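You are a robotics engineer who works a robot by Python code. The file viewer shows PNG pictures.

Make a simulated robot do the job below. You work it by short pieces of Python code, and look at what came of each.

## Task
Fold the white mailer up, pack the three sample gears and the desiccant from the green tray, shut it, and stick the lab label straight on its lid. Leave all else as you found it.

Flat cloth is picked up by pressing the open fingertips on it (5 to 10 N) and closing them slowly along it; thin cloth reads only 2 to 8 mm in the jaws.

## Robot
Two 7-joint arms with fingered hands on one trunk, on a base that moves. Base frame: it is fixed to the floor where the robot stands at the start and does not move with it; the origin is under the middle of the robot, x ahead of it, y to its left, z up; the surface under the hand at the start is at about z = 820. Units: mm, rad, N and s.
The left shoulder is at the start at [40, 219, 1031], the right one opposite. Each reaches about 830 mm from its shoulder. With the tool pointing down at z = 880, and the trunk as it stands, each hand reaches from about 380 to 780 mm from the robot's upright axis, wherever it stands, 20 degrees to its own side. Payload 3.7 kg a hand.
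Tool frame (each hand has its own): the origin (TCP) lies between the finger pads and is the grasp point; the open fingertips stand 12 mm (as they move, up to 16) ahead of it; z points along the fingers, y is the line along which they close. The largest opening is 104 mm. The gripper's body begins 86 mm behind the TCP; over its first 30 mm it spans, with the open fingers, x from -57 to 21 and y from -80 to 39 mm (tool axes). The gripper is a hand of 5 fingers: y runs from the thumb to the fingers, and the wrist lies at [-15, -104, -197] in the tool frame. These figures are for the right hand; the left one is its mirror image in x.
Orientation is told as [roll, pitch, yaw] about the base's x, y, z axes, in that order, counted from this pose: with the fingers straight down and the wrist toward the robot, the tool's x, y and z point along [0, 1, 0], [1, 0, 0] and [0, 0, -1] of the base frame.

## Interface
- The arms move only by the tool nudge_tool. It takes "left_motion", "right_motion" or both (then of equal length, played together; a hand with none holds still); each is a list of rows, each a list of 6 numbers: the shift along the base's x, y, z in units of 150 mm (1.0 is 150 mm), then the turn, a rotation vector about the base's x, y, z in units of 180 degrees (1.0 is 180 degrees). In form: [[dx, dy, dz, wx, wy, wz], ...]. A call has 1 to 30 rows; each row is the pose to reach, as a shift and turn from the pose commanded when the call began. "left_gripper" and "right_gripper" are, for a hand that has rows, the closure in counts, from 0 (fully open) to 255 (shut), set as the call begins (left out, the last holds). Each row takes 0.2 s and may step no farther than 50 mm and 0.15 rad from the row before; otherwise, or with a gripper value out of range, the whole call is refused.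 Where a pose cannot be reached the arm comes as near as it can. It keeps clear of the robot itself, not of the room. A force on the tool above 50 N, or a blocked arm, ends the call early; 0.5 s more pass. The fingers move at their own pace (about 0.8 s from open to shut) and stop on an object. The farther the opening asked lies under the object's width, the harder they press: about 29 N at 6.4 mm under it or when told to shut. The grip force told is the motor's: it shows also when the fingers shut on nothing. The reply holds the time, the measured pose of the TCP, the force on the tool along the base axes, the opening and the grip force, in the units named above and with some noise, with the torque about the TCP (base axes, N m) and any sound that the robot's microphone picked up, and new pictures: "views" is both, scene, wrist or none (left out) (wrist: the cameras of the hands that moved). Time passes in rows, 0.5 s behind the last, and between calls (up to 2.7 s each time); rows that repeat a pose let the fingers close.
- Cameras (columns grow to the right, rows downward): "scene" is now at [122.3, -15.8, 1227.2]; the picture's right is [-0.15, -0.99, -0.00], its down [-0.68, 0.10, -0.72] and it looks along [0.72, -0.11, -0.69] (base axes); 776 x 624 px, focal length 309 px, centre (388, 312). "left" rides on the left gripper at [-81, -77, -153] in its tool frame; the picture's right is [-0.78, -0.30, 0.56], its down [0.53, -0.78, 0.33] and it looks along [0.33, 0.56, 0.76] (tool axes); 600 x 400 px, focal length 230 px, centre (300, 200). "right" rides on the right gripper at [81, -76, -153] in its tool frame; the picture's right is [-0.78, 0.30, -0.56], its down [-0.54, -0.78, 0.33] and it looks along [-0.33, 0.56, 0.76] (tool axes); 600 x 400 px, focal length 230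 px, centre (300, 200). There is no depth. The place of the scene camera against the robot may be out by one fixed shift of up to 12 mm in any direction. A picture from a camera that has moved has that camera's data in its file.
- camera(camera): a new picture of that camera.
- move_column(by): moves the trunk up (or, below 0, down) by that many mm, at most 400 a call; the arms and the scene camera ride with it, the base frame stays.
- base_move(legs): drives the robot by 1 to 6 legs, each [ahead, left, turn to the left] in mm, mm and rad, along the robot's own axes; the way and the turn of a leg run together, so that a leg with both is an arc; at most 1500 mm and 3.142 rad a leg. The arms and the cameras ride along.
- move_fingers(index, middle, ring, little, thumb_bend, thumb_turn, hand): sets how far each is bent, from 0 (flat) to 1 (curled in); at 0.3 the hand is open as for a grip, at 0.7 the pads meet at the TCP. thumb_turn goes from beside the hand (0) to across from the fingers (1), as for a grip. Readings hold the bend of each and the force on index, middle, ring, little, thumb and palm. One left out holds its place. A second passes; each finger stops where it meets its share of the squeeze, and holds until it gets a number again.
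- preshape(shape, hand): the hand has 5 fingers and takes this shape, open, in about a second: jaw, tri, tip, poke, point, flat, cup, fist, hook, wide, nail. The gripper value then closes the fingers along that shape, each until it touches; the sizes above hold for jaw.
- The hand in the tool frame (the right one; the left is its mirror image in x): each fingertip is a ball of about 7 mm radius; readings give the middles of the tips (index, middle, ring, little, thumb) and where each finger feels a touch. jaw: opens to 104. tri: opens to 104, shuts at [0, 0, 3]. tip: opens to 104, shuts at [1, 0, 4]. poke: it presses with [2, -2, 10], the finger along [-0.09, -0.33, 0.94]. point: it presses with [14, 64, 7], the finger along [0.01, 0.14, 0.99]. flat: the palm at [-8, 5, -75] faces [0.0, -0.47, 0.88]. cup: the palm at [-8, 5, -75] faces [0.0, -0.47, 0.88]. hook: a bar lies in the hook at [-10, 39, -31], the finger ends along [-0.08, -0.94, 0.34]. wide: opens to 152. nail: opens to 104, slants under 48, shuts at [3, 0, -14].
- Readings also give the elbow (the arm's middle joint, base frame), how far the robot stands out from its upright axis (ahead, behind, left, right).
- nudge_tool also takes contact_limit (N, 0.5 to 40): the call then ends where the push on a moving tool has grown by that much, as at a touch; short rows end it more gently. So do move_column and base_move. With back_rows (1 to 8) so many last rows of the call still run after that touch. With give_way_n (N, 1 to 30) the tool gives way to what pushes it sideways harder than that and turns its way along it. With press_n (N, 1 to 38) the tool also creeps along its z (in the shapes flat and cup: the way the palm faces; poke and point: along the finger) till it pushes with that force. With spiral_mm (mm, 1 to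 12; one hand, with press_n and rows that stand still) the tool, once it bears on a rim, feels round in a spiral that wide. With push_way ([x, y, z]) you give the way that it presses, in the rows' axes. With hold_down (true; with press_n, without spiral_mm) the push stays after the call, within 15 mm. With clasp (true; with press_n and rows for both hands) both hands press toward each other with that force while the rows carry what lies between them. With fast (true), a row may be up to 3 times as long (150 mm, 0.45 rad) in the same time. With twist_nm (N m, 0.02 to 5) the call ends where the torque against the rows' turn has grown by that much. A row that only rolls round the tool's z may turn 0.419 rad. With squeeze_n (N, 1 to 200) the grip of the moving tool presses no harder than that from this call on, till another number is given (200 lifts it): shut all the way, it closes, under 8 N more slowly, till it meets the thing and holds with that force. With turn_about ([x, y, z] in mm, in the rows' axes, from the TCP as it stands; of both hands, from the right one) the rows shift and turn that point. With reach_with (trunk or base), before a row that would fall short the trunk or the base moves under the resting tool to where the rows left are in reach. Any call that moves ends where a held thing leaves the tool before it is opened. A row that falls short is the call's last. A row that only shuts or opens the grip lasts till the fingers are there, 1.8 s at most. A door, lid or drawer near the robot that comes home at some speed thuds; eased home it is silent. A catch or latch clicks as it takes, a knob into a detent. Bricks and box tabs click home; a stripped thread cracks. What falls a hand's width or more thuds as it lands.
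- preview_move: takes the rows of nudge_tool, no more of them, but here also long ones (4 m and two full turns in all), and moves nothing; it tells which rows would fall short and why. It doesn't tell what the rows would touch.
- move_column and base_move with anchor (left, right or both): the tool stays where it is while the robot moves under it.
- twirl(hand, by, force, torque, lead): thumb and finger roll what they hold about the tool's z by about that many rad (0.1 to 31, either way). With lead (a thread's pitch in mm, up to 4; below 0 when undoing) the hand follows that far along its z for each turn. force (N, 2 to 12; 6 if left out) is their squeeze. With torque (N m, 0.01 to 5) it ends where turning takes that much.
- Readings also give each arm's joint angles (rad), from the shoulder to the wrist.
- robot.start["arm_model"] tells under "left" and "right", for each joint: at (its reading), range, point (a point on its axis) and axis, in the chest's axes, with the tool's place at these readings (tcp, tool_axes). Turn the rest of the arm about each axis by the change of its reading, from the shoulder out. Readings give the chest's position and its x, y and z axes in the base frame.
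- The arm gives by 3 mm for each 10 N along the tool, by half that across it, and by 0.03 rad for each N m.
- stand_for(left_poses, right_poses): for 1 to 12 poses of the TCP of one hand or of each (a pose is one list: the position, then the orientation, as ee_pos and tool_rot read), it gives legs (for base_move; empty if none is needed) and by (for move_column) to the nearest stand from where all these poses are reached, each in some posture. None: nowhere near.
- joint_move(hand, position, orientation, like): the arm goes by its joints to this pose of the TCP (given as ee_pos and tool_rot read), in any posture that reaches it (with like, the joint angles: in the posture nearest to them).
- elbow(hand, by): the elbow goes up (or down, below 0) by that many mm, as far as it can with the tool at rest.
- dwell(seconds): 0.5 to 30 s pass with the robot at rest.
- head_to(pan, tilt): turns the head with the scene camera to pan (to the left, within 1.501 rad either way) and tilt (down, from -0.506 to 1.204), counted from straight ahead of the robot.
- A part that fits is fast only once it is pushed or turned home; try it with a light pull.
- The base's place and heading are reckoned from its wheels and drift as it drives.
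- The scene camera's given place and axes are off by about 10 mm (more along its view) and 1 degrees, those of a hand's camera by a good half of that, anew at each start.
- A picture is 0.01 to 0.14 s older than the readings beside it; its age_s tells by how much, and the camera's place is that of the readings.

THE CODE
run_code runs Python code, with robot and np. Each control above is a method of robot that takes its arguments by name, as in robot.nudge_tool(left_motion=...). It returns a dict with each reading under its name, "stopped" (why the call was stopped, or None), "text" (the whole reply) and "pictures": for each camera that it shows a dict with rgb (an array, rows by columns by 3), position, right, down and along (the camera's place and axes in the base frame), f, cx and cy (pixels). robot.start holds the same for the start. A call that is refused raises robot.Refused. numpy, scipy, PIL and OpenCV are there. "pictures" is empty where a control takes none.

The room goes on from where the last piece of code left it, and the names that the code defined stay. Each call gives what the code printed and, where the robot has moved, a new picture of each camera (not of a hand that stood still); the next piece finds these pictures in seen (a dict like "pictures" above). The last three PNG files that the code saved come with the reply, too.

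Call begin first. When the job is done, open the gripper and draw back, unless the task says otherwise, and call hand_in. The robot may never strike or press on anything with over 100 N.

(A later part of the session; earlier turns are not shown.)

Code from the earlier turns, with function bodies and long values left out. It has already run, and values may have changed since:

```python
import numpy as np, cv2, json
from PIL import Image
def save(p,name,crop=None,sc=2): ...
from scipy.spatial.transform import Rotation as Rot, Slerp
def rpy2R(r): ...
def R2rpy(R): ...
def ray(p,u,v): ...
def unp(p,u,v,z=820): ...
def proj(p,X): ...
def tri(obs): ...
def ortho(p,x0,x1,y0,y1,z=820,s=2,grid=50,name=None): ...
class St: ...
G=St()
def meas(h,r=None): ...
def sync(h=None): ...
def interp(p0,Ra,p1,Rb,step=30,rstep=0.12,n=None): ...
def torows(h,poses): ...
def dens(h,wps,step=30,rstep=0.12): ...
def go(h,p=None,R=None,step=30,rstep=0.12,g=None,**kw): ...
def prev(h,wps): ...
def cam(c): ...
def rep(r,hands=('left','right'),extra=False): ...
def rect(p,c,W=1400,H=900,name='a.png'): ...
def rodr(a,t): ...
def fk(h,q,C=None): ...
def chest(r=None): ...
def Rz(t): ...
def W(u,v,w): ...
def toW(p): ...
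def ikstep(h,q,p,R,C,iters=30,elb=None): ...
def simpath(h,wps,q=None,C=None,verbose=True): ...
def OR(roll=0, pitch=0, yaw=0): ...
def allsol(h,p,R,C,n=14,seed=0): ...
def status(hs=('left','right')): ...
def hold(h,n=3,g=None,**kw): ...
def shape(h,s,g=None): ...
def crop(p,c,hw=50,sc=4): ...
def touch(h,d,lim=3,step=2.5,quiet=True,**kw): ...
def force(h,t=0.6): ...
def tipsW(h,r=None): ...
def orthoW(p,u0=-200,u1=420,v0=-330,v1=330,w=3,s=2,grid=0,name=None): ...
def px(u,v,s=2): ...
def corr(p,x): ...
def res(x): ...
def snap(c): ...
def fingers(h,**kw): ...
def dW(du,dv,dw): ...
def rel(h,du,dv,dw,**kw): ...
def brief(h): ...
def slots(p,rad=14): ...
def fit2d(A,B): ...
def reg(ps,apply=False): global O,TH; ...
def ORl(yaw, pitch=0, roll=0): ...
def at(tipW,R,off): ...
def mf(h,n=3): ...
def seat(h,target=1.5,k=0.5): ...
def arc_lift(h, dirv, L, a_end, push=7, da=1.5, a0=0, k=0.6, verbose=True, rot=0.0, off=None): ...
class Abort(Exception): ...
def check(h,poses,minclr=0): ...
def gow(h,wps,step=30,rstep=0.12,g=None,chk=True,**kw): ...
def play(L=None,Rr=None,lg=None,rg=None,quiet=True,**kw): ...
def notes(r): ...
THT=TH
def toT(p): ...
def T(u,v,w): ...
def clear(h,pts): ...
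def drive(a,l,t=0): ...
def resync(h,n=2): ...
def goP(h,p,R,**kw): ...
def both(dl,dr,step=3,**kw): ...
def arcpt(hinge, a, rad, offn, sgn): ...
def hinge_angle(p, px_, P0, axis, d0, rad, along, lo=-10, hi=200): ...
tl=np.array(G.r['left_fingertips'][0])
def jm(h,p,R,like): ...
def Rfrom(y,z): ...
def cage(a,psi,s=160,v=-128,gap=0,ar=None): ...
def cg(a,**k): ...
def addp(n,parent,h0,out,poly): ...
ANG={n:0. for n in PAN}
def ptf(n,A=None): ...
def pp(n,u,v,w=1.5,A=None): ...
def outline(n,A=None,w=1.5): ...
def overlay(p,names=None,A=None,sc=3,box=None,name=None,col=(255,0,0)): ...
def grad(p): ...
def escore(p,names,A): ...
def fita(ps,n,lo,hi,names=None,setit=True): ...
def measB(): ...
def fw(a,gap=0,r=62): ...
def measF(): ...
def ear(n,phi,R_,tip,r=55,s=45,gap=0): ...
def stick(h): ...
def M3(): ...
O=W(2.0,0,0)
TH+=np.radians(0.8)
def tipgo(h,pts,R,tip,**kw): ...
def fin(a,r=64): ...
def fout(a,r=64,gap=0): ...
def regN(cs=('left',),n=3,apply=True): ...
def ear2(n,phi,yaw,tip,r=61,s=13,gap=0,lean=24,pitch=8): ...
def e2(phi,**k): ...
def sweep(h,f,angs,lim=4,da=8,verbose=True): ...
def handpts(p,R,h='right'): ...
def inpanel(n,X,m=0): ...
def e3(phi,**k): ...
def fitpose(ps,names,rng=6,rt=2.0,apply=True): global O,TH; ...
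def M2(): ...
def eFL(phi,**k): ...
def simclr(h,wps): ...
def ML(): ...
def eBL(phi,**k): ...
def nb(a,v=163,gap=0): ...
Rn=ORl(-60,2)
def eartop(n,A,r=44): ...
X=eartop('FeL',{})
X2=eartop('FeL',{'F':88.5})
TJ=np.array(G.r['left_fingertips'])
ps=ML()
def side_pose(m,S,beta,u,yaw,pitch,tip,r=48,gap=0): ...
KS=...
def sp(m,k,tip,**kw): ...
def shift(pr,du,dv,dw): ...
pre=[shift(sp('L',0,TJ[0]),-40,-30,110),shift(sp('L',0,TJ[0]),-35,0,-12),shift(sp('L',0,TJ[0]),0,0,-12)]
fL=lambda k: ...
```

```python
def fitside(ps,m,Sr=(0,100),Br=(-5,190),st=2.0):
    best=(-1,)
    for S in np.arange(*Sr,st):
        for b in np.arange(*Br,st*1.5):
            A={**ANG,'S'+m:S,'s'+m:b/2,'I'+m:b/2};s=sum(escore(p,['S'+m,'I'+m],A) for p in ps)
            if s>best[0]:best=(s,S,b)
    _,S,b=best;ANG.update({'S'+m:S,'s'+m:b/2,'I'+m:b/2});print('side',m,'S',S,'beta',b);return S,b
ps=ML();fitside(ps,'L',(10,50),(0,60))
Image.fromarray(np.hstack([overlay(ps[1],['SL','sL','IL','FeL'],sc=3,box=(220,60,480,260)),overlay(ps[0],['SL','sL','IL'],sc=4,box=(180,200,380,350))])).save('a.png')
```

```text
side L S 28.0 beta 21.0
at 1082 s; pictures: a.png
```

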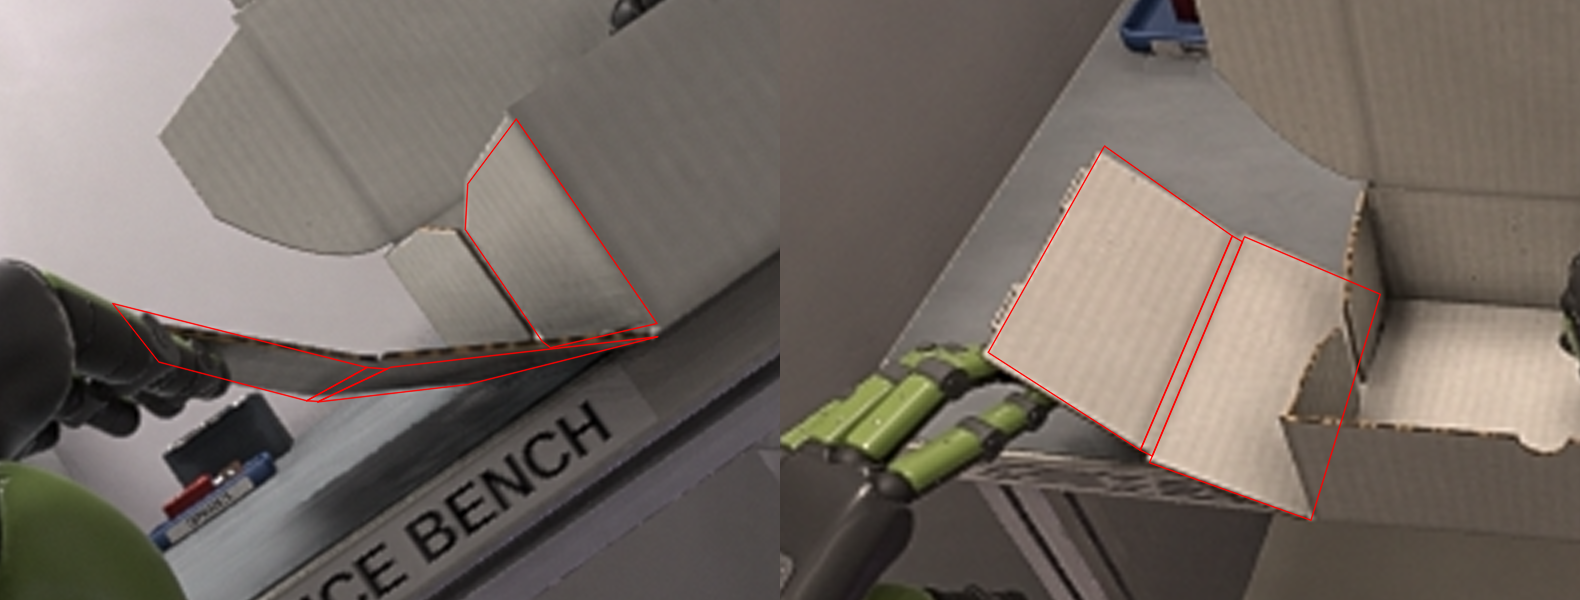

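```python
KS[3:6,2]=16
fL=lambda k:sp('L',k,TJ[0],r=np.interp(k,[2,3,5,7],[48,42,44,48]))
sweep('left',fL,(2,2.5,3,3.5,4,4.5,5),lim=5,da=0.25)
ps=ML();fitside(ps,'L',(60,100),(0,70));brief('right');status(['left'])
Image.fromarray(np.hstack([overlay(ps[1],['SL','sL','IL','FeL'],sc=2,box=(120,0,520,300)),overlay(ps[0],['SL','sL','IL'],sc=4,box=(220,200,420,350))])).save('a.png')
```

```text
2 l tcp [-90.6 250.6  22.6] F [ 0.2  0.2 -0.8] ff [0.0, 0.5, 0.1, 0.0, 0.0, 0.1] touch [(1, [-69.3, 248.1, 95.3])] th [-122.5  263.2  -26.6] ix [-62.  232.4  64.2] None
2.5 l tcp [-89.4 236.   47.3] F [ 0.3  0.9 -0.8] ff [0.8, 0.0, 0.1, 0.0, 0.0, 0.0] touch [(0, [-57.7, 203.4, 94.2])] th [-119.2  255.7   -1.2] ix [-61.8 210.6  90.6] None
3 l tcp [-79.5 218.9  64.1] F [ 0.1  0.7 -0.6] ff [0.9, 0.0, 0.0, 0.0, 0.0, 0.1] touch [(0, [-53.2, 178.0, 111.3])] th [-105.5  245.4   17.3] ix [-55.5 186.1 108.2] None
3.5 l tcp [-71.8 204.2  78.8] F [ 0.3  0.8 -0.1] ff [0.8, 0.1, 0.0, 0.1, 0.0, 0.1] touch [(0, [-46.6, 160.7, 116.9])] th [-99.  236.3  35.1] ix [-49.1 168.6 114.8] None
4 l tcp [-63.3 186.8  90.3] F [ 0.3  0.8 -0. ] ff [0.6, 0.0, 0.1, 0.1, 0.0, 0.0] touch [(0, [-40.6, 140.6, 116.8])] th [-91.5 222.6  51.3] ix [-42.6 151.7 118.1] None
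4.5 l tcp [-57.4 174.2 100.5] F [0.1 0.7 0.2] ff [0.6, 0.0, 0.0, 0.0, 0.0, 0.0] touch [(0, [-35.5, 122.2, 126.5])] th [-84.4 214.5  65.9] ix [-35.7 130.6 130. ] None
5 l tcp [-51.1 161.6 106. ] F [-0.3  2.   0.1] ff [1.7, 0.1, 0.0, 0.1, 0.0, 0.0] touch [(0, [-29.2, 104.0, 131.3])] th [-77.5 207.5  76.9] ix [-29.8 111.9 131.2] None
side L S 90.0 beta 21.0
r tcp [ -5.4 -23.8  13.4] F [-2.1 -4.4 12.2] ff [12.1, 0.0, 0.0, 0.0, 0.1, 0.1] touch [(0, [-6.9, -14.5, 3.1])] th [-13.5 -30.9  53.3] ix [ -6.6 -20.6  10.1] None
left tcp [-51.1 161.6 106. ] rpy [  0.2 -28.1 -59.9] elbow [-389.  466.  264.] wrist [-132.  330.  232.] clr 52 q [ 0.84  1.33 -1.02  1.89 -0.88  0.58  2.11]
at 1103 s; pictures: scene, left, a.png
```

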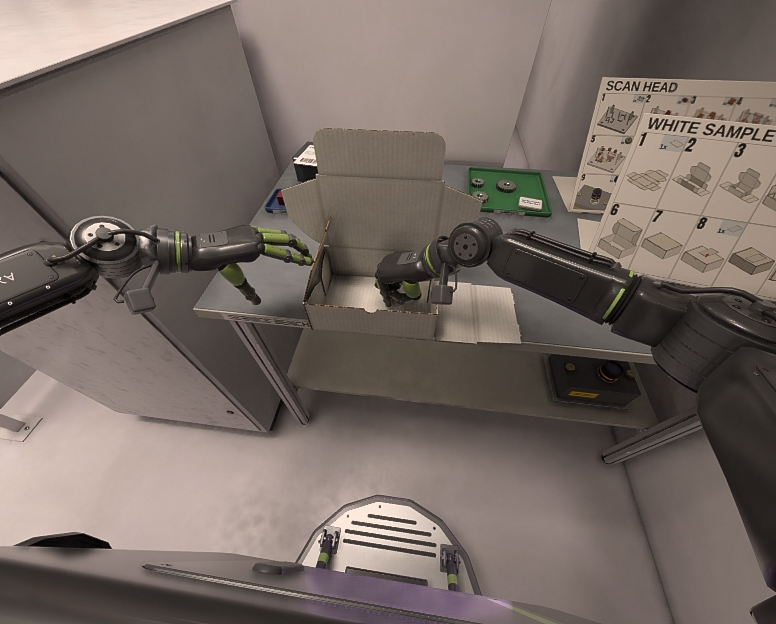

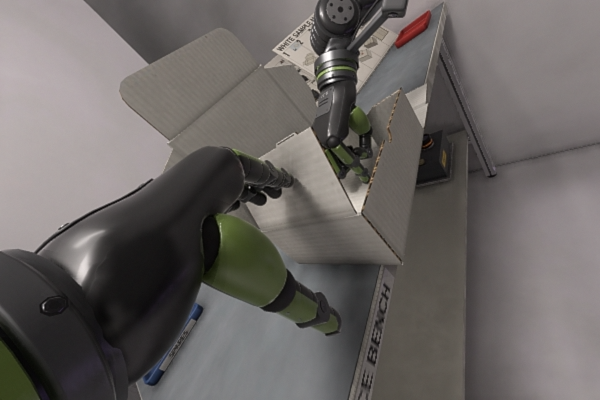

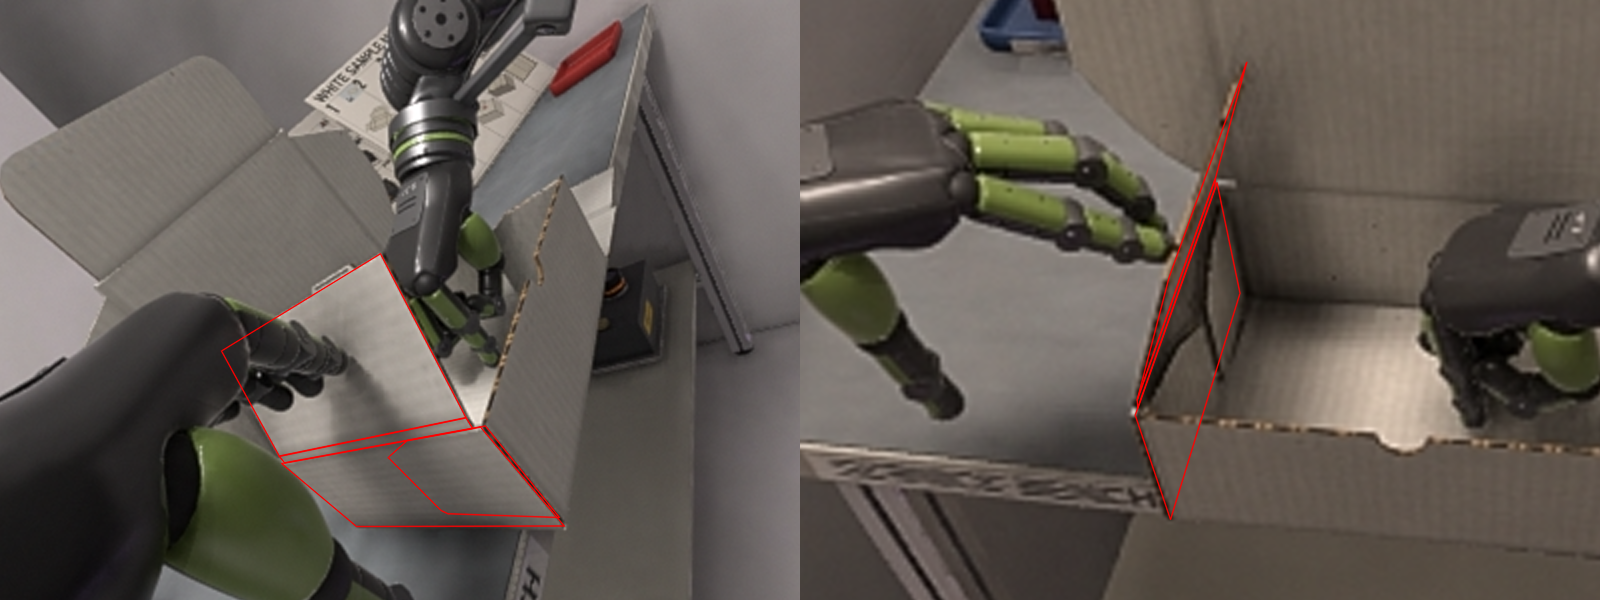

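```python
def pinch_pose(m,beta,pitch,tips,r=48,u=-15,yaw=88,S=90):
    return side_pose(m,S,beta,u,yaw,pitch,tips[0],r=r)
fin_=[(at((-15,101.5,32),ORl(-90,0),(-6,12,4)),ORl(-90,0))]
simclr('left',[fL(k) for k in (5.5,6,6.5,7)]+fin_)
```

```text
err 0 clr 44 q=[ 0.94  1.2  -1.03  1.76 -0.93  0.78  2.11] elbow=[-356.  451.  250.] wrist=[-94. 320. 241.] [('wL', 63), ('lid', 84)]
 err 0 clr 40 q=[ 1.01  1.09 -1.05  1.63 -0.96  0.96  2.07] elbow=[-324.  433.  241.] wrist=[-58. 308. 247.] [('wL', 51), ('lid', 62)]
 err 0 clr 40 q=[ 1.03  0.98 -1.05  1.5  -0.95  1.07  1.95] elbow=[-300.  414.  229.] wrist=[-30. 299. 234.] [('wL', 42), ('lid', 45)]
 err 0 clr 46 q=[ 1.05  0.88 -1.06  1.35 -0.93  1.2   1.83] elbow=[-278.  393.  220.] wrist=[ -2. 291. 218.] [('wL', 33), ('lid', 33)]
 err 0 clr 52 q=[ 1.2   0.79 -1.26  1.4  -1.28  1.22  2.08] elbow=[-246.  369.  239.] wrist=[  6. 218. 233.] [('wL', 39), ('lid', 30)]
at 1103 s; pictures: none, as the robot has not moved
```

```python
sweep('left',fL,(5.25,5.5,6),lim=6,da=0.125);status(['left'])
sweep('left',fL,(6.1,6.5,7),lim=6,da=0.125);status(['left'])
ps=ML();fitside(ps,'L',(76,100),(60,120));brief('right')
Image.fromarray(np.hstack([overlay(ps[1],['SL','sL','IL'],sc=2,box=(120,0,520,300)),overlay(ps[0],['SL','sL','IL'],sc=4,box=(240,200,440,350))])).save('a.png')
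```

```text
5.25 l tcp [-45.6 156.6 106.7] F [-0.1  1.8  0.5] ff [1.8, 0.0, 0.0, 0.0, 0.1, 0.1] touch [(0, [-26.6, 95.6, 133.4])] th [-68.6 204.2  78.2] ix [-27.1 104.5 131. ] None
5.5 l tcp [-40.  151.6 104. ] F [-0.1  1.1  1.7] ff [2.6, 0.1, 0.0, 0.0, 0.0, 0.0] touch [(0, [-27.5, 98.8, 116.5])] th [-61.2 201.3  77.5] ix [-27.6 107.6 120.3] None
6 l tcp [-29.  139.  102.6] F [-0.4  0.9  2.2] ff [2.4, 0.1, 0.0, 0.0, 0.0, 0.0] touch [(0, [-23.2, 84.0, 112.2])] th [-43.7 192.2  78.9] ix [-22.2  92.4 116.7] None
left tcp [-29.  139.  102.6] rpy [  0.2 -22.4 -75. ] elbow [-321.  433.  241.] wrist [-61. 310. 246.] clr 39 q [ 1.01  1.1  -1.04  1.64 -0.95  0.95  2.06]
6.1 l tcp [-28.6 137.2  99.9] F [0.3 0.9 2.3] ff [2.6, 0.0, 0.1, 0.0, 0.1, 0.0] touch [(0, [-25.6, 83.0, 108.2])] th [-42.3 190.7  76.2] ix [-22.9  91.4 114. ] None
6.5 l tcp [-21.5 126.8  92.5] F [0.  0.9 1.3] ff [1.9, 0.1, 0.1, 0.0, 0.0, 0.1] touch [(0, [-20.3, 74.9, 102.2])] th [-29.7 181.5  68.9] ix [-19.9  78.3 107.1] None
7 l tcp [-11.6 120.   74. ] F [-0.2  0.5  1.4] ff [1.5, 0.0, 0.1, 0.0, 0.0, 0.0] touch [(0, [-15.9, 71.5, 84.5])] th [-14.1 175.2  50.4] ix [-15.5  71.1  90.2] None
left tcp [-11.6 120.   74. ] rpy [ -0.1 -22.3 -87.8] elbow [-281.  392.  219.] wrist [ -4. 293. 217.] clr 44 q [ 1.04  0.89 -1.06  1.37 -0.92  1.19  1.83]
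side L S 88.0 beta 105.0
r tcp [ -5.5 -24.9  13.1] F [-1.7 -3.7 12. ] ff [11.9, 0.0, 0.0, 0.0, 0.0, 0.0] touch [(0, [-7.2, -14.6, 2.9])] th [-13.6 -32.   53. ] ix [ -6.9 -21.1   9.1] None
at 1118 s; pictures: scene, left, a.png
```

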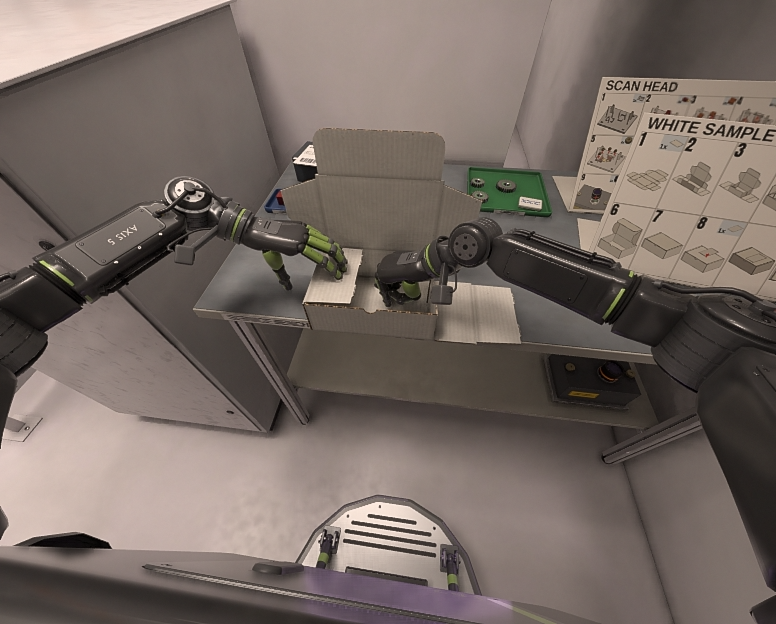

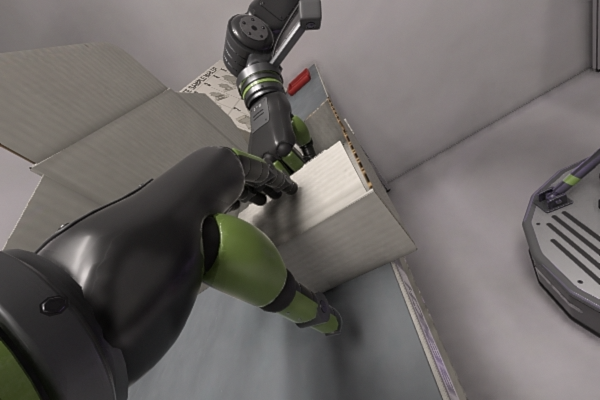

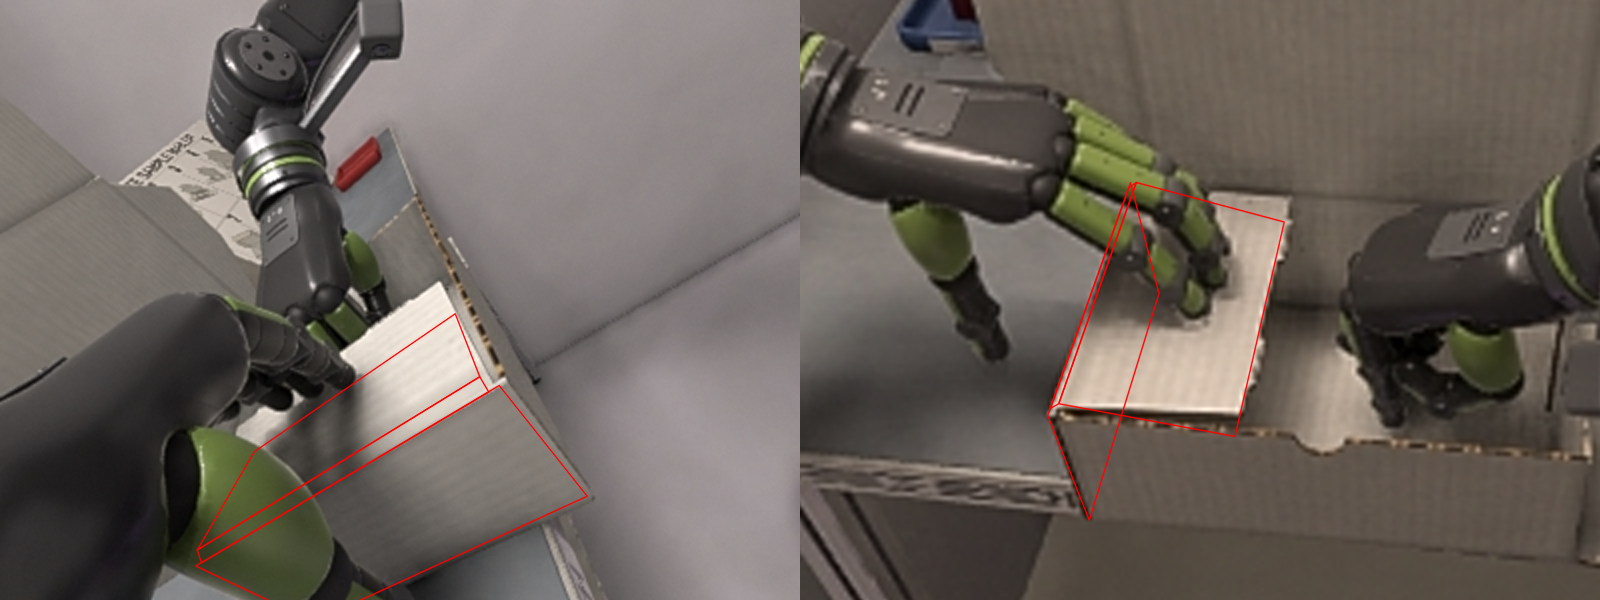

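```python
def jawtips(h,g):
    y=(104*(1-g/255))/2+7;s=-1 if h=='left' else 1
    return np.array([s*6,y-0.5,3.8]),np.array([0,-y,3.])
def pinch_step(m,beta,pitch,g,r=50,u=-15,yaw=88,S=90,n=3,extra=0,lim=None):
    h='left' if m=='L' else 'right'
    ix,th_=jawtips(h,g);p,R=side_pose(m,S,beta,u,yaw,pitch,ix,r=r,gap=-extra)
    ps=interp(*G.cmd[h],p,R,n=n);kw={} if lim is None else dict(contact_limit=lim)
    play(L=ps,lg=g,**kw) if h=='left' else play(Rr=ps,rg=g,**kw)
    st=G.r['stopped'];mf(h);print('b',beta,'g',g,end=' ');brief(h);return not st
for g in (25,50,75,100,118):
    pinch_step('L',93,-25,g,n=1)
```

```text
b 93 g 25 l tcp [-12.1 111.9  71.1] F [0.  0.2 1.1] ff [0.0, 0.9, 0.1, 0.0, 0.1, 0.1] touch [(1, [0.9, 59.6, 84.2])] th [-13.8 160.3  44.7] ix [-16.3  57.5  93.6] None
b 93 g 50 l tcp [-12.4 108.   72.9] F [0.2 0.3 0.7] ff [0.1, 0.9, 0.1, 0.0, 0.0, 0.1] touch [(1, [-0.2, 58.3, 82.3])] th [-14.2 152.5  48.9] ix [-16.5  62.2  89.5] None
b 93 g 75 l tcp [-11.9 103.8  74.7] F [ 0.4 -0.1  1.3] ff [0.1, 1.2, 0.1, 0.0, 0.0, 0.0] touch [(1, [0.8, 57.6, 82.0])] th [-13.7 143.   53.2] ix [-16.1  62.4  90.2] None
b 93 g 100 l tcp [-12.2  99.2  75.3] F [0.  0.8 0.8] ff [0.1, 1.3, 0.0, 0.1, 0.0, 0.0] touch [(1, [0.6, 60.1, 80.7])] th [-13.9 134.5  55.4] ix [-16.3  61.8  88.9] None
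b 93 g 118 l tcp [ -9.6 101.1  75.8] F [-0.3  2.8  0.8] ff [0.1, 0.9, 0.1, 0.1, 4.8, 0.0] touch [(1, [4.2, 70.5, 78.0]), (4, [-10.4, 122.3, 60.0])] th [-11.4 129.4  59.4] ix [-14.6  71.1  85.5] None
at 1127 s; pictures: scene, left
```

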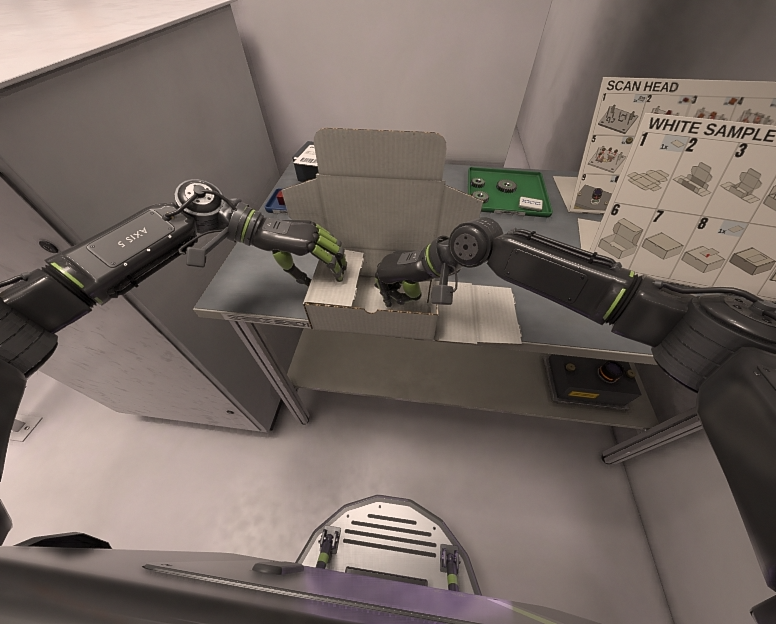

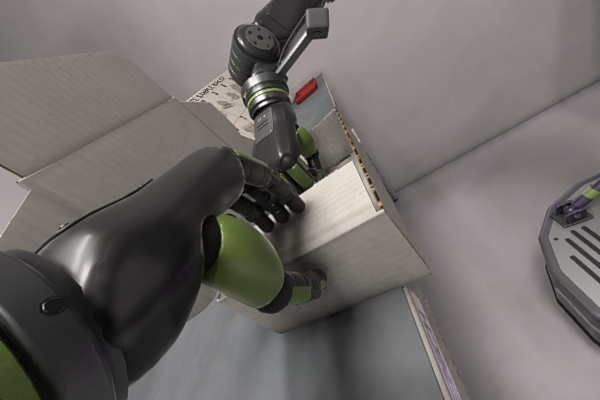

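```python
r=G.r;print(r['left_fingertips'],r['left_width'],r['left_grip_force'],r['left_bend'],toW(G.cmd['left'][0]),np.degrees(R2rpy(Rz(-TH)@G.cmd['left'][1])));status(['left'])
ps=ML();fitside(ps,'L',(78,96),(80,104),1.0)
Image.fromarray(np.hstack([overlay(ps[1],['SL','sL','IL'],sc=2.5,box=(180,100,500,340)),overlay(ps[0],['SL','sL','IL'],sc=4,box=(240,200,440,350))])).save('a.png')
```

```text
[[-6.3, 31.1, 3.6], [10.2, 31.0, 2.6], [26.8, 28.9, 0.1], [42.6, 30.6, -11.9], [-0.7, -32.6, 3.0]] 47.3 4.2 [0.52, 0.52, 0.53, 0.54, 0.52, 1.0] [-10.15  95.78  78.89] [  0. -25. -88.]
left tcp [ -9.6 101.1  75.8] rpy [  0.1 -24.8 -87.7] elbow [-275.  386.  213.] wrist [ -5. 279. 211.] clr 51 q [ 1.03  0.87 -1.05  1.39 -0.91  1.15  1.84]
side L S 90.0 beta 95.0
at 1127 s; pictures: a.png
```

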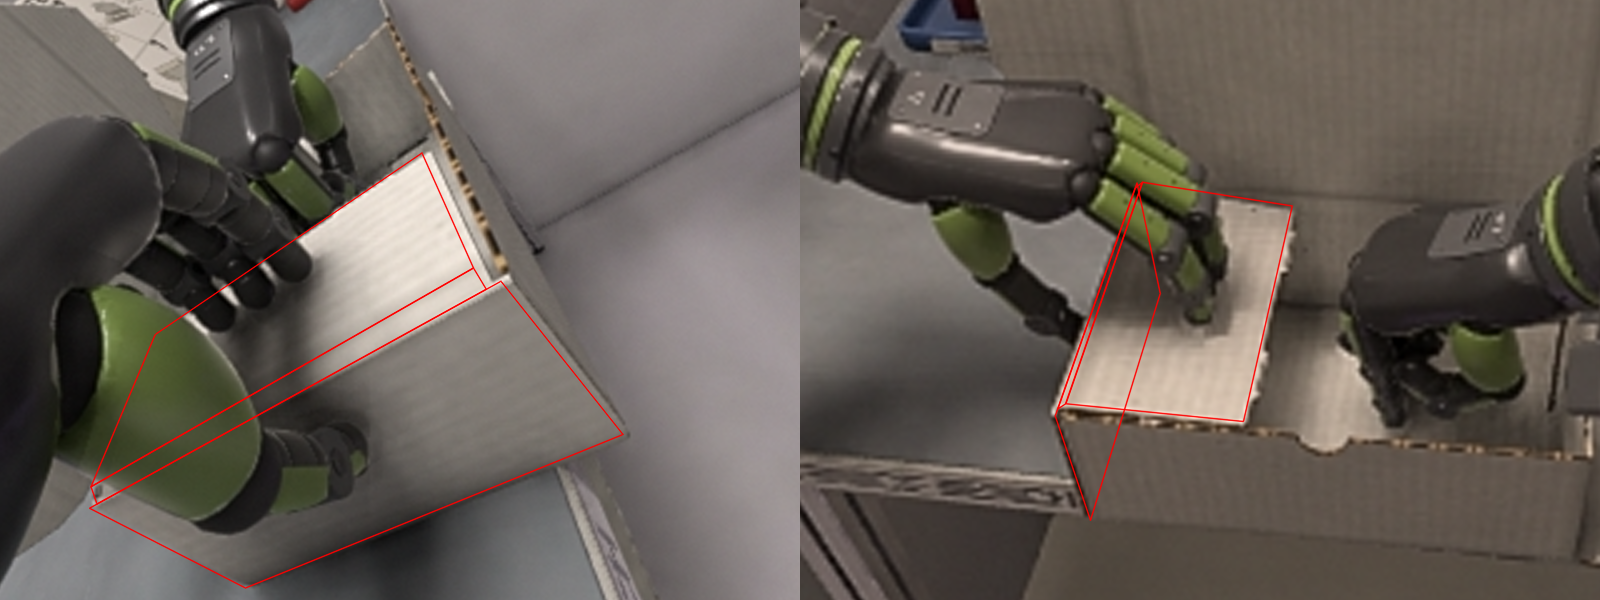

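```python
def rot_about(h,P,axis,deg,d=(0,0,0),n=3,**kw):
    p,R=G.cmd[h];Q=Rot.from_rotvec(dW(*axis)*np.radians(deg)).as_matrix();c=W(*P)
    ps=interp(p,R,c+Q@(p-c)+dW(*d),Q@R,n=n)
    return play(L=ps,**kw) if h=='left' else play(Rr=ps,**kw)
def full(h):
    brief(h);print('    w',G.r[h+'_width'],'grip',G.r[h+'_grip_force'],'cmd',toW(G.cmd[h][0]).round(1),'mid',tipsW(h)[1].round(1))
for i in range(5):
    P=tipsW('left')[4]
    rot_about('left',P,(1,0,0),5,d=(0,0,-1),contact_limit=8);st=G.r['stopped'];mf('left');full('left')
    if st:break
ps=ML();fitside(ps,'L',(78,96),(95,160),1.5)
Image.fromarray(np.hstack([overlay(ps[1],['SL','sL','IL'],sc=2.5,box=(180,100,500,340)),overlay(ps[0],['SL','sL','IL'],sc=4,box=(240,200,440,350))])).save('a.png')
```

```text
l tcp [-11.9  96.4  74.8] F [-0.3  3.1  2.3] ff [0.0, 1.1, 0.0, 0.0, 2.8, 0.0] touch [(1, [1.4, 63.0, 74.5]), (4, [-12.8, 121.6, 59.7])] th [-12.2 128.2  60. ] ix [-16.7  61.7  83. ] None
    w 53.0 grip 0.6 cmd [-10.1  94.2  74.9] mid [-0.7 66.2 82.7]
l tcp [-12.4  94.4  70.7] F [-0.2  3.   2.4] ff [0.1, 1.2, 0.1, 0.1, 2.7, 0.0] touch [(1, [1.0, 62.1, 67.6]), (4, [-13.6, 122.1, 58.2])] th [-12.9 127.3  58.9] ix [-17.   59.1  75.7] None
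    w 53.0 grip 0.9 cmd [-10.1  93.   70.9] mid [-1.  63.7 75.9]
l tcp [-11.7  93.8  67.6] F [0.1 2.6 2.4] ff [0.0, 1.0, 0.1, 0.0, 2.6, 0.0] touch [(1, [2.0, 61.7, 61.3]), (4, [-12.8, 121.7, 57.6])] th [-12.1 127.6  58.5] ix [-16.5  58.2  69.7] None
    w 53.8 grip 0.9 cmd [-10.1  92.1  66.8] mid [-0.5 62.7 70.3]
l tcp [-10.7  94.5  62.4] F [0.6 2.5 2.5] ff [0.1, 0.9, 0.0, 0.0, 2.7, 0.0] touch [(1, [1.8, 61.9, 53.2]), (4, [-11.3, 122.3, 56.2])] th [-10.1 129.2  56.4] ix [-15.7  58.9  61.1] None
    w 53.8 grip 0.3 cmd [-10.1  91.5  62.7] mid [ 0.4 63.2 62. ]
l tcp [-13.3  92.5  57.8] F [-0.6  2.5  2.7] ff [0.0, 1.5, 0.0, 0.1, 2.7, 0.0] touch [(1, [0.1, 61.9, 45.7]), (4, [-13.7, 122.9, 54.2])] th [-13.2 128.5  54. ] ix [-18.3  57.2  53.5] None
    w 53.9 grip 0.2 cmd [-10.1  91.1  58.4] mid [-1.4 60.4 53.9]
side L S 88.5 beta 104.0
at 1136 s; pictures: scene, left, a.png
```

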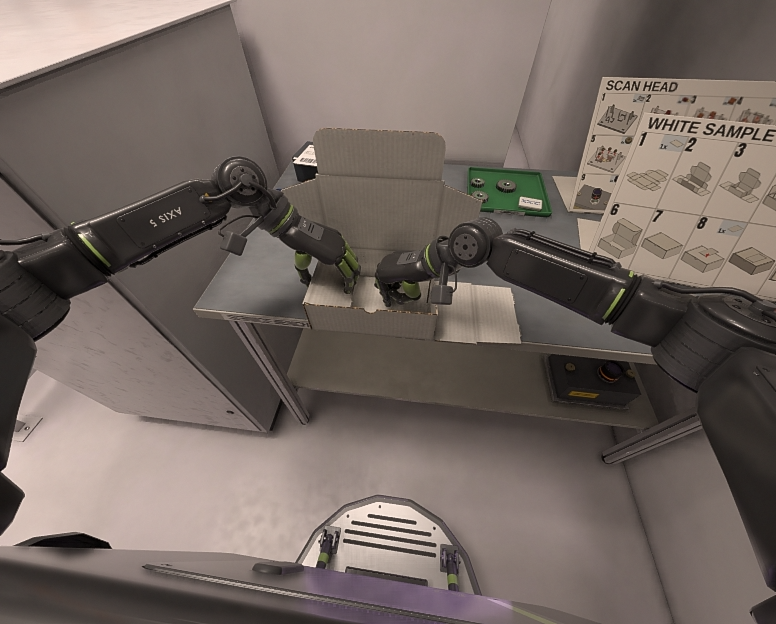

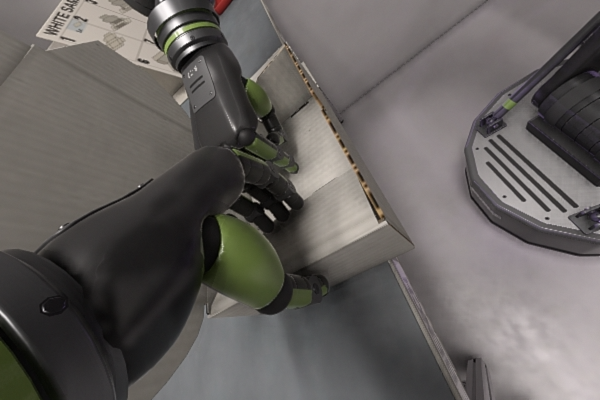

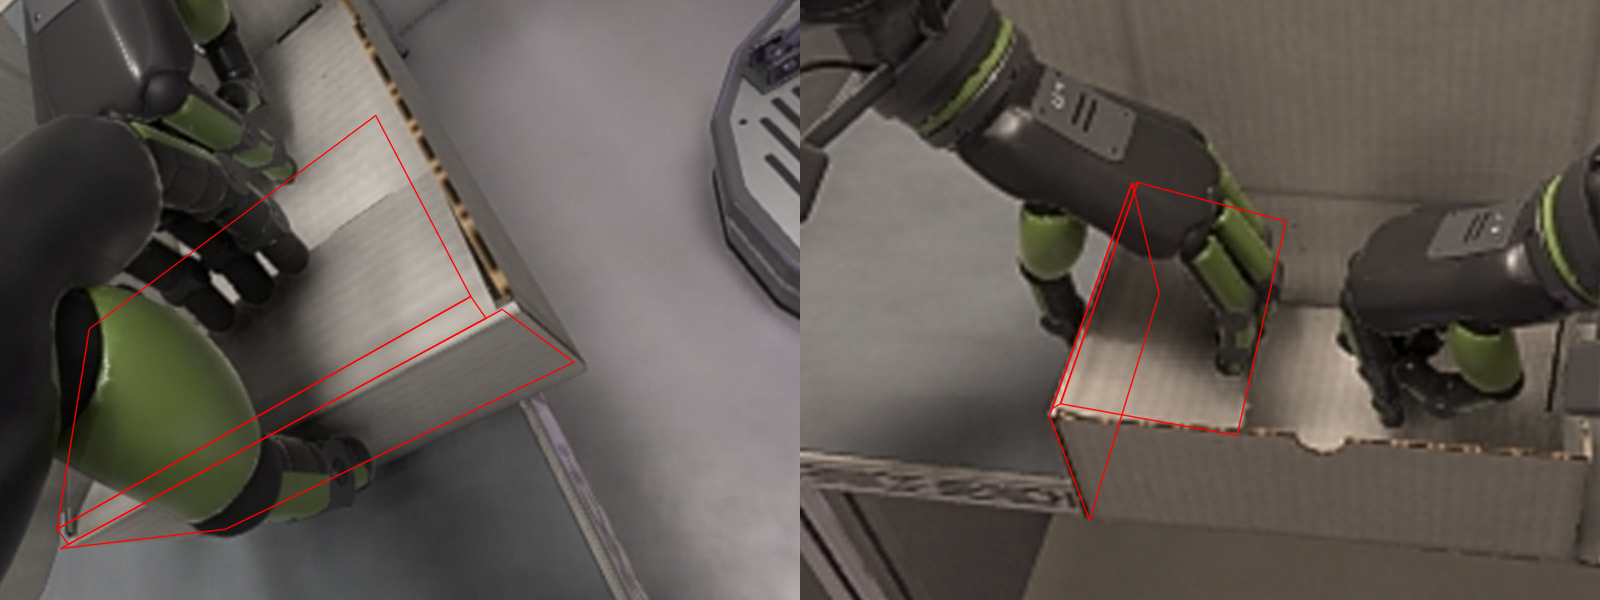

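```python
def close_step(m,vf,wf,vt=128.5,u=-10,bias=2.5,sq=12,yaw=88,n=2):
    h='left' if m=='L' else 'right';t=1 if m=='L' else -1
    D=vt-vf;g=int(np.clip(round(255*(1-(D-14)/104)),0,255));R_=ORl(-t*yaw,0)
    ps=interp(*G.cmd[h],W(u,t*((vt+vf)/2-bias),wf+3.5),R_,n=n)
    play(L=ps,lg=g,squeeze_n=sq) if h=='left' else play(Rr=ps,rg=g,squeeze_n=sq)
    mf(h,4);print('g',g,end=' ');full(h)
for vf,wf in ((68,48),(74,42),(80,37),(86,33),(92,31)):
    close_step('L',vf,wf)
ps=ML();save(ps[0],'a.png',(260,220,440,350),6)
```

```text
g 141 l tcp [-11.4  95.7  52. ] F [0.2 3.3 3.4] ff [0.0, 1.5, 0.0, 0.1, 3.4, 0.0] touch [(1, [4.6, 67.2, 39.8]), (4, [-12.4, 122.3, 49.0])] th [-12.1 127.6  49.2] ix [-16.   65.3  48.3] None
    w 46.5 grip 1.8 cmd [-10.   95.7  51.5] mid [ 0.1 65.9 47.4]
g 156 l tcp [-12.5  99.5  43.9] F [-0.1  2.6  3.1] ff [0.1, 1.2, 0.5, 0.1, 3.9, 0.1] touch [(1, [2.6, 76.1, 33.2]), (2, [15.0, 81.6, 40.2]), (4, [-12.8, 122.0, 41.4])] th [-13.5 127.3  41.5] ix [-17.9  72.8  41.1] None
    w 39.0 grip 1.9 cmd [-10.   98.7  45.5] mid [-0.5 73.3 40.2]
g 170 l tcp [-12.  101.9  40.2] F [0.  2.2 3.5] ff [0.0, 0.6, 1.1, 0.0, 2.1, 0.1] touch [(1, [-0.7, 83.4, 33.6]), (2, [15.4, 85.5, 36.9]), (4, [-13.0, 121.8, 36.3])] th [-13.  127.   37.1] ix [-16.8  74.   36.3] None
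    w 34.6 grip 1.2 cmd [-10.  101.7  40.5] mid [-0.2 77.6 36.9]
g 185 l tcp [-13.3 108.4  35.1] F [-0.2  4.3  3.9] ff [0.2, 1.4, 0.1, 0.0, 3.7, 0.1] touch [(1, [-1.5, 94.0, 29.2]), (4, [-14.1, 123.8, 32.0])] th [-13.7 130.1  31.8] ix [-18.6  86.9  32.1] None
    w 29.0 grip 2.2 cmd [-10.  104.8  36.5] mid [-1.6 87.9 30.8]
g 200 l tcp [ -9.6 109.   34. ] F [-0.9  3.4  4.2] ff [2.0, 2.1, 0.0, 0.1, 7.5, 0.0] touch [(0, [-14.7, 95.7, 28.8]), (1, [1.5, 95.0, 28.8]), (4, [-9.7, 122.6, 31.1])] th [ -9.3 127.8  30.6] ix [-15.1  90.4  30.3] None
    w 25.4 grip 11.2 cmd [-10.  107.7  34.5] mid [ 2.1 89.7 31.2]
at 1147 s; pictures: scene, left, a.png
```

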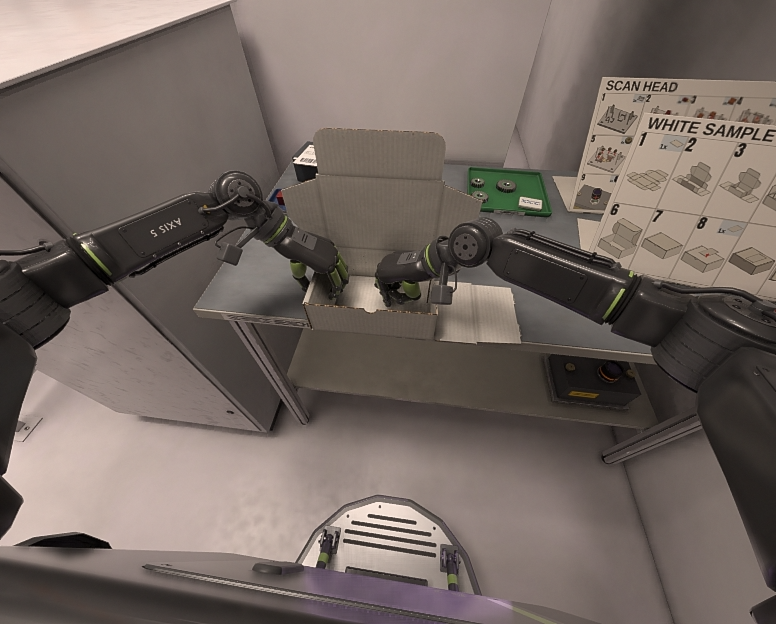

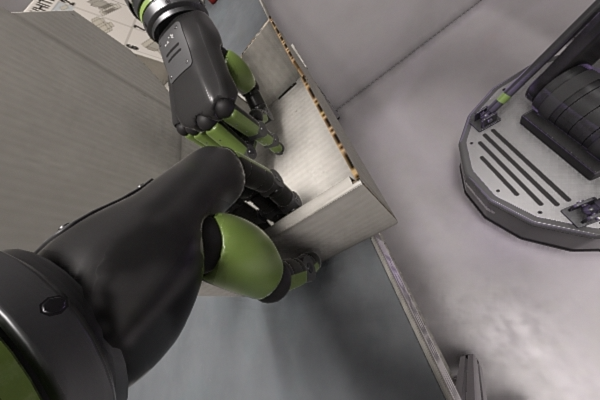

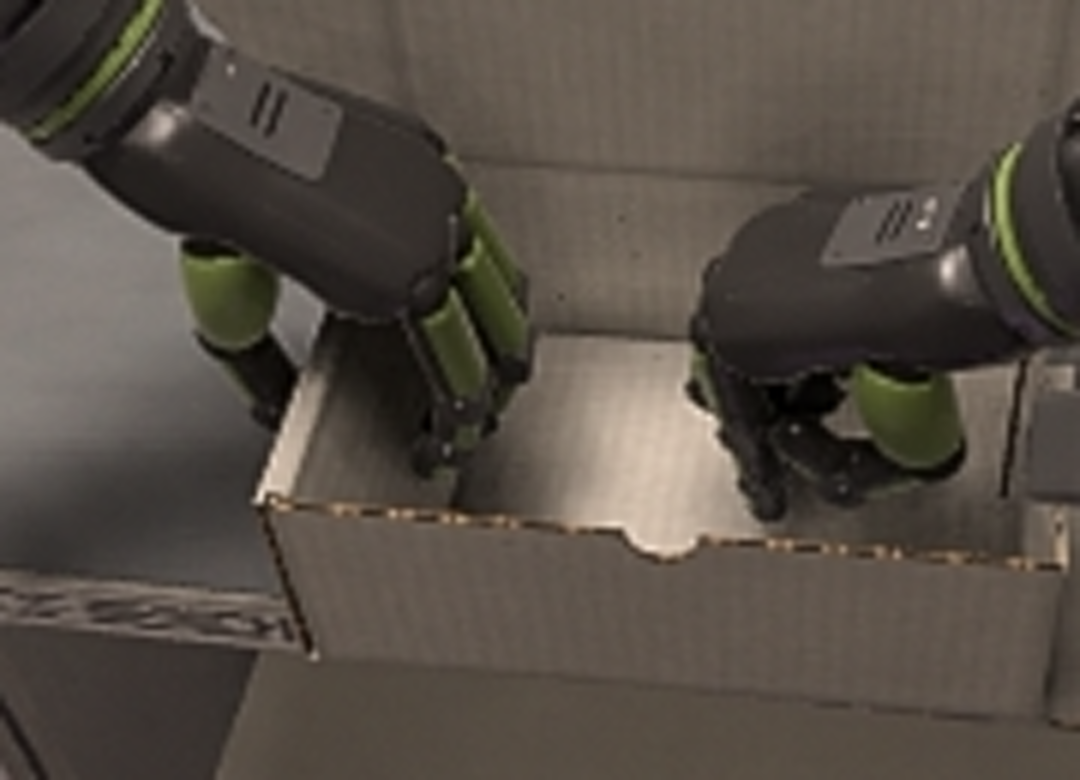

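```python
for vf,wf,sq in ((95,30,18),(98,29,24)):
    close_step('L',vf,wf,sq=sq,bias=1.5)
```

```text
g 207 l tcp [-12.3 110.4  34.9] F [0.3 1.  4.6] ff [4.5, 3.9, 1.0, 0.0, 10.1, 0.0] touch [(0, [-17.0, 97.9, 30.4]), (1, [-1.4, 97.3, 30.4]), (2, [16.1, 98.3, 33.4]), (4, [-11.8, 122.2, 32.5])] th [-12.5 127.2  32.3] ix [-16.7  93.3  32. ] None
    w 22.8 grip 13.9 cmd [-10.  110.2  33.5] mid [-0.9 92.  32.2]
g 215 l tcp [-12.4 111.2  34.8] F [1.3 0.6 5.4] ff [6.9, 6.4, 1.2, 0.1, 14.9, 0.0] touch [(0, [-16.5, 99.0, 30.2]), (1, [-0.5, 100.3, 29.9]), (2, [15.8, 99.9, 34.3]), (4, [-11.9, 121.8, 31.0])] th [-13.  127.3  31.9] ix [-18.4  95.1  32. ] None
    w 20.1 grip 17.2 cmd [-10.  111.7  32.5] mid [-0.7 94.4 31.3]
at 1151 s; pictures: scene, left
```

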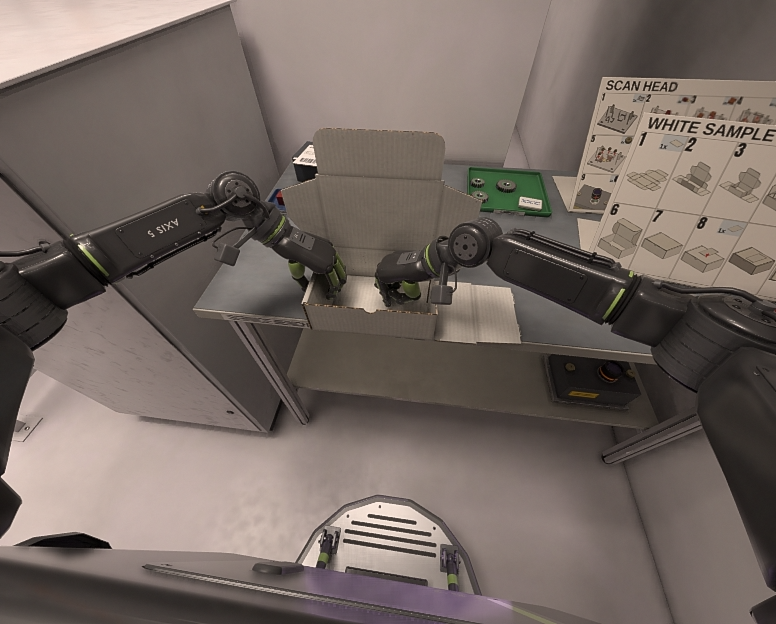

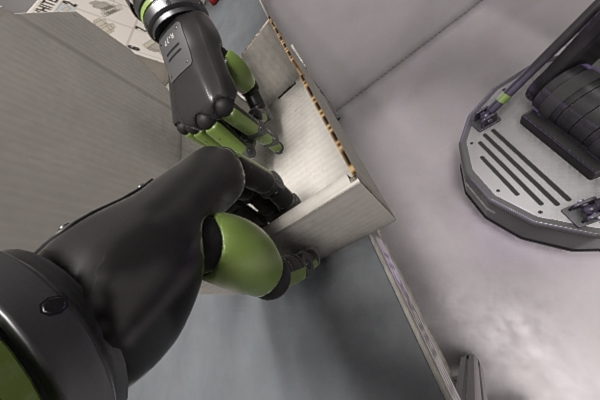

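```python
for vf,wf,sq in ((99,31.5,24),(102,31.5,29)):
    close_step('L',vf,wf,sq=sq,bias=1.5)
print(G.r['text'][-400:])
```

```text
g 217 l tcp [-10.2 112.8  35.5] F [ 0.  -0.7  2.4] ff [8.2, 6.1, 1.9, 0.1, 15.5, 0.1] touch [(0, [-14.8, 101.6, 32.1]), (1, [0.9, 101.3, 31.4]), (2, [18.3, 101.9, 34.8]), (4, [-10.3, 123.0, 32.6])] th [-11.2 127.8  33.5] ix [-14.9  96.3  32.6] None
    w 20.1 grip 20.6 cmd [-10.  112.2  35. ] mid [ 1.5 96.  32. ]
g 224 l tcp [-10.5 115.2  35.2] F [-0.4  1.3  2.2] ff [5.0, 4.1, 1.2, 0.0, 11.7, 0.0] touch [(0, [-15.7, 107.6, 31.7]), (1, [0.4, 106.4, 31.3]), (2, [16.3, 107.0, 35.0]), (4, [-10.3, 123.4, 33.0])] th [-10.9 127.9  33.3] ix [-15.8 102.6  32.6] None
    w 16.2 grip 18.1 cmd [-10.  113.7  35. ] mid [ -0.2 101.1  32.1]
lbow: [48.5, -649.1, 1041.5]
left joints allow a turn about the tool's z of: [5.411, -0.524]
trunk travel left (down, up): [-376.0, 96.0]
robot x, y, heading: [-246.6, -297.1, -0.089]
stands out: [578.0, 360.0, 511.0, 391.0]
chest position: [-243.7, -296.2, 1138.2]
chest axes: [[0.996, -0.0895, -0.0011], [0.0895, 0.996, -0.0006], [0.0011, 0.0005, 1.0]]
head pan, tilt: [0.12, 0.899]
stops so far: 1
at 1155 s; pictures: scene, left
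```

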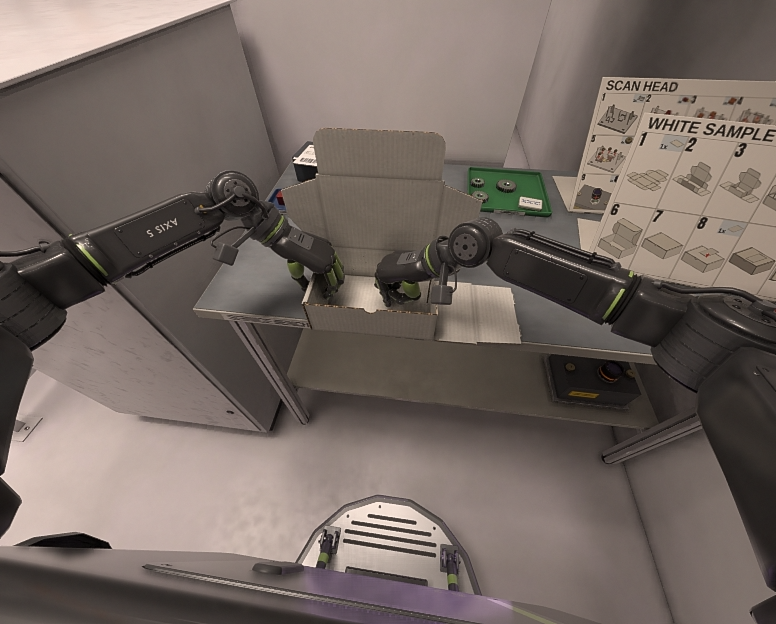

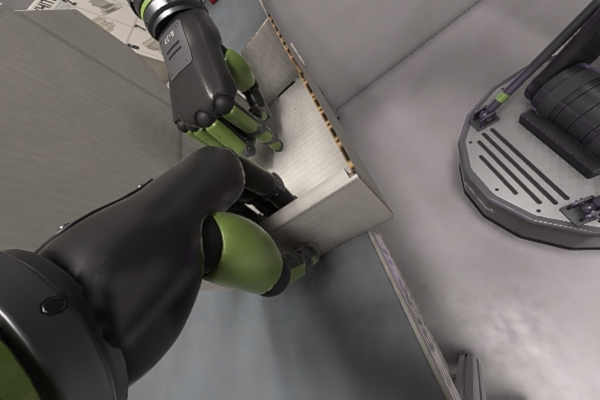

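```python
for vf,wf,sq in ((105,31.5,24),(109,31.5,24)):
    close_step('L',vf,wf,sq=sq,bias=1.5)
```

```text
g 232 l tcp [-10.9 115.5  35. ] F [ 0.6 -0.4  2.4] ff [4.2, 4.0, 0.6, 1.1, 8.5, 0.0] touch [(0, [-15.9, 108.6, 31.9]), (1, [0.7, 106.9, 30.5]), (2, [16.8, 108.3, 35.6]), (3, [30.8, 109.5, 48.0]), (4, [-11.3, 122.1, 31.8])] th [-11.2 128.1  31.7] ix [-15.2 103.7  32. ] None
    w 12.1 grip 13.1 cmd [-10.  115.2  35. ] mid [  0.  102.6  32.5]
g 242 l tcp [-11.6 119.7  35. ] F [0.5 1.3 0. ] ff [5.1, 4.1, 1.1, 1.5, 13.0, 0.0] touch [(0, [-16.7, 113.8, 31.4]), (1, [-0.5, 114.8, 32.8]), (2, [15.5, 114.4, 36.4]), (3, [29.9, 115.5, 47.3]), (4, [-11.0, 125.1, 31.9])] th [-12.7 129.   31.6] ix [-17.5 110.7  31.8] None
    w 8.5 grip 15.2 cmd [-10.  117.2  35. ] mid [ -0.1 109.6  31.8]
at 1160 s; pictures: scene, left
```

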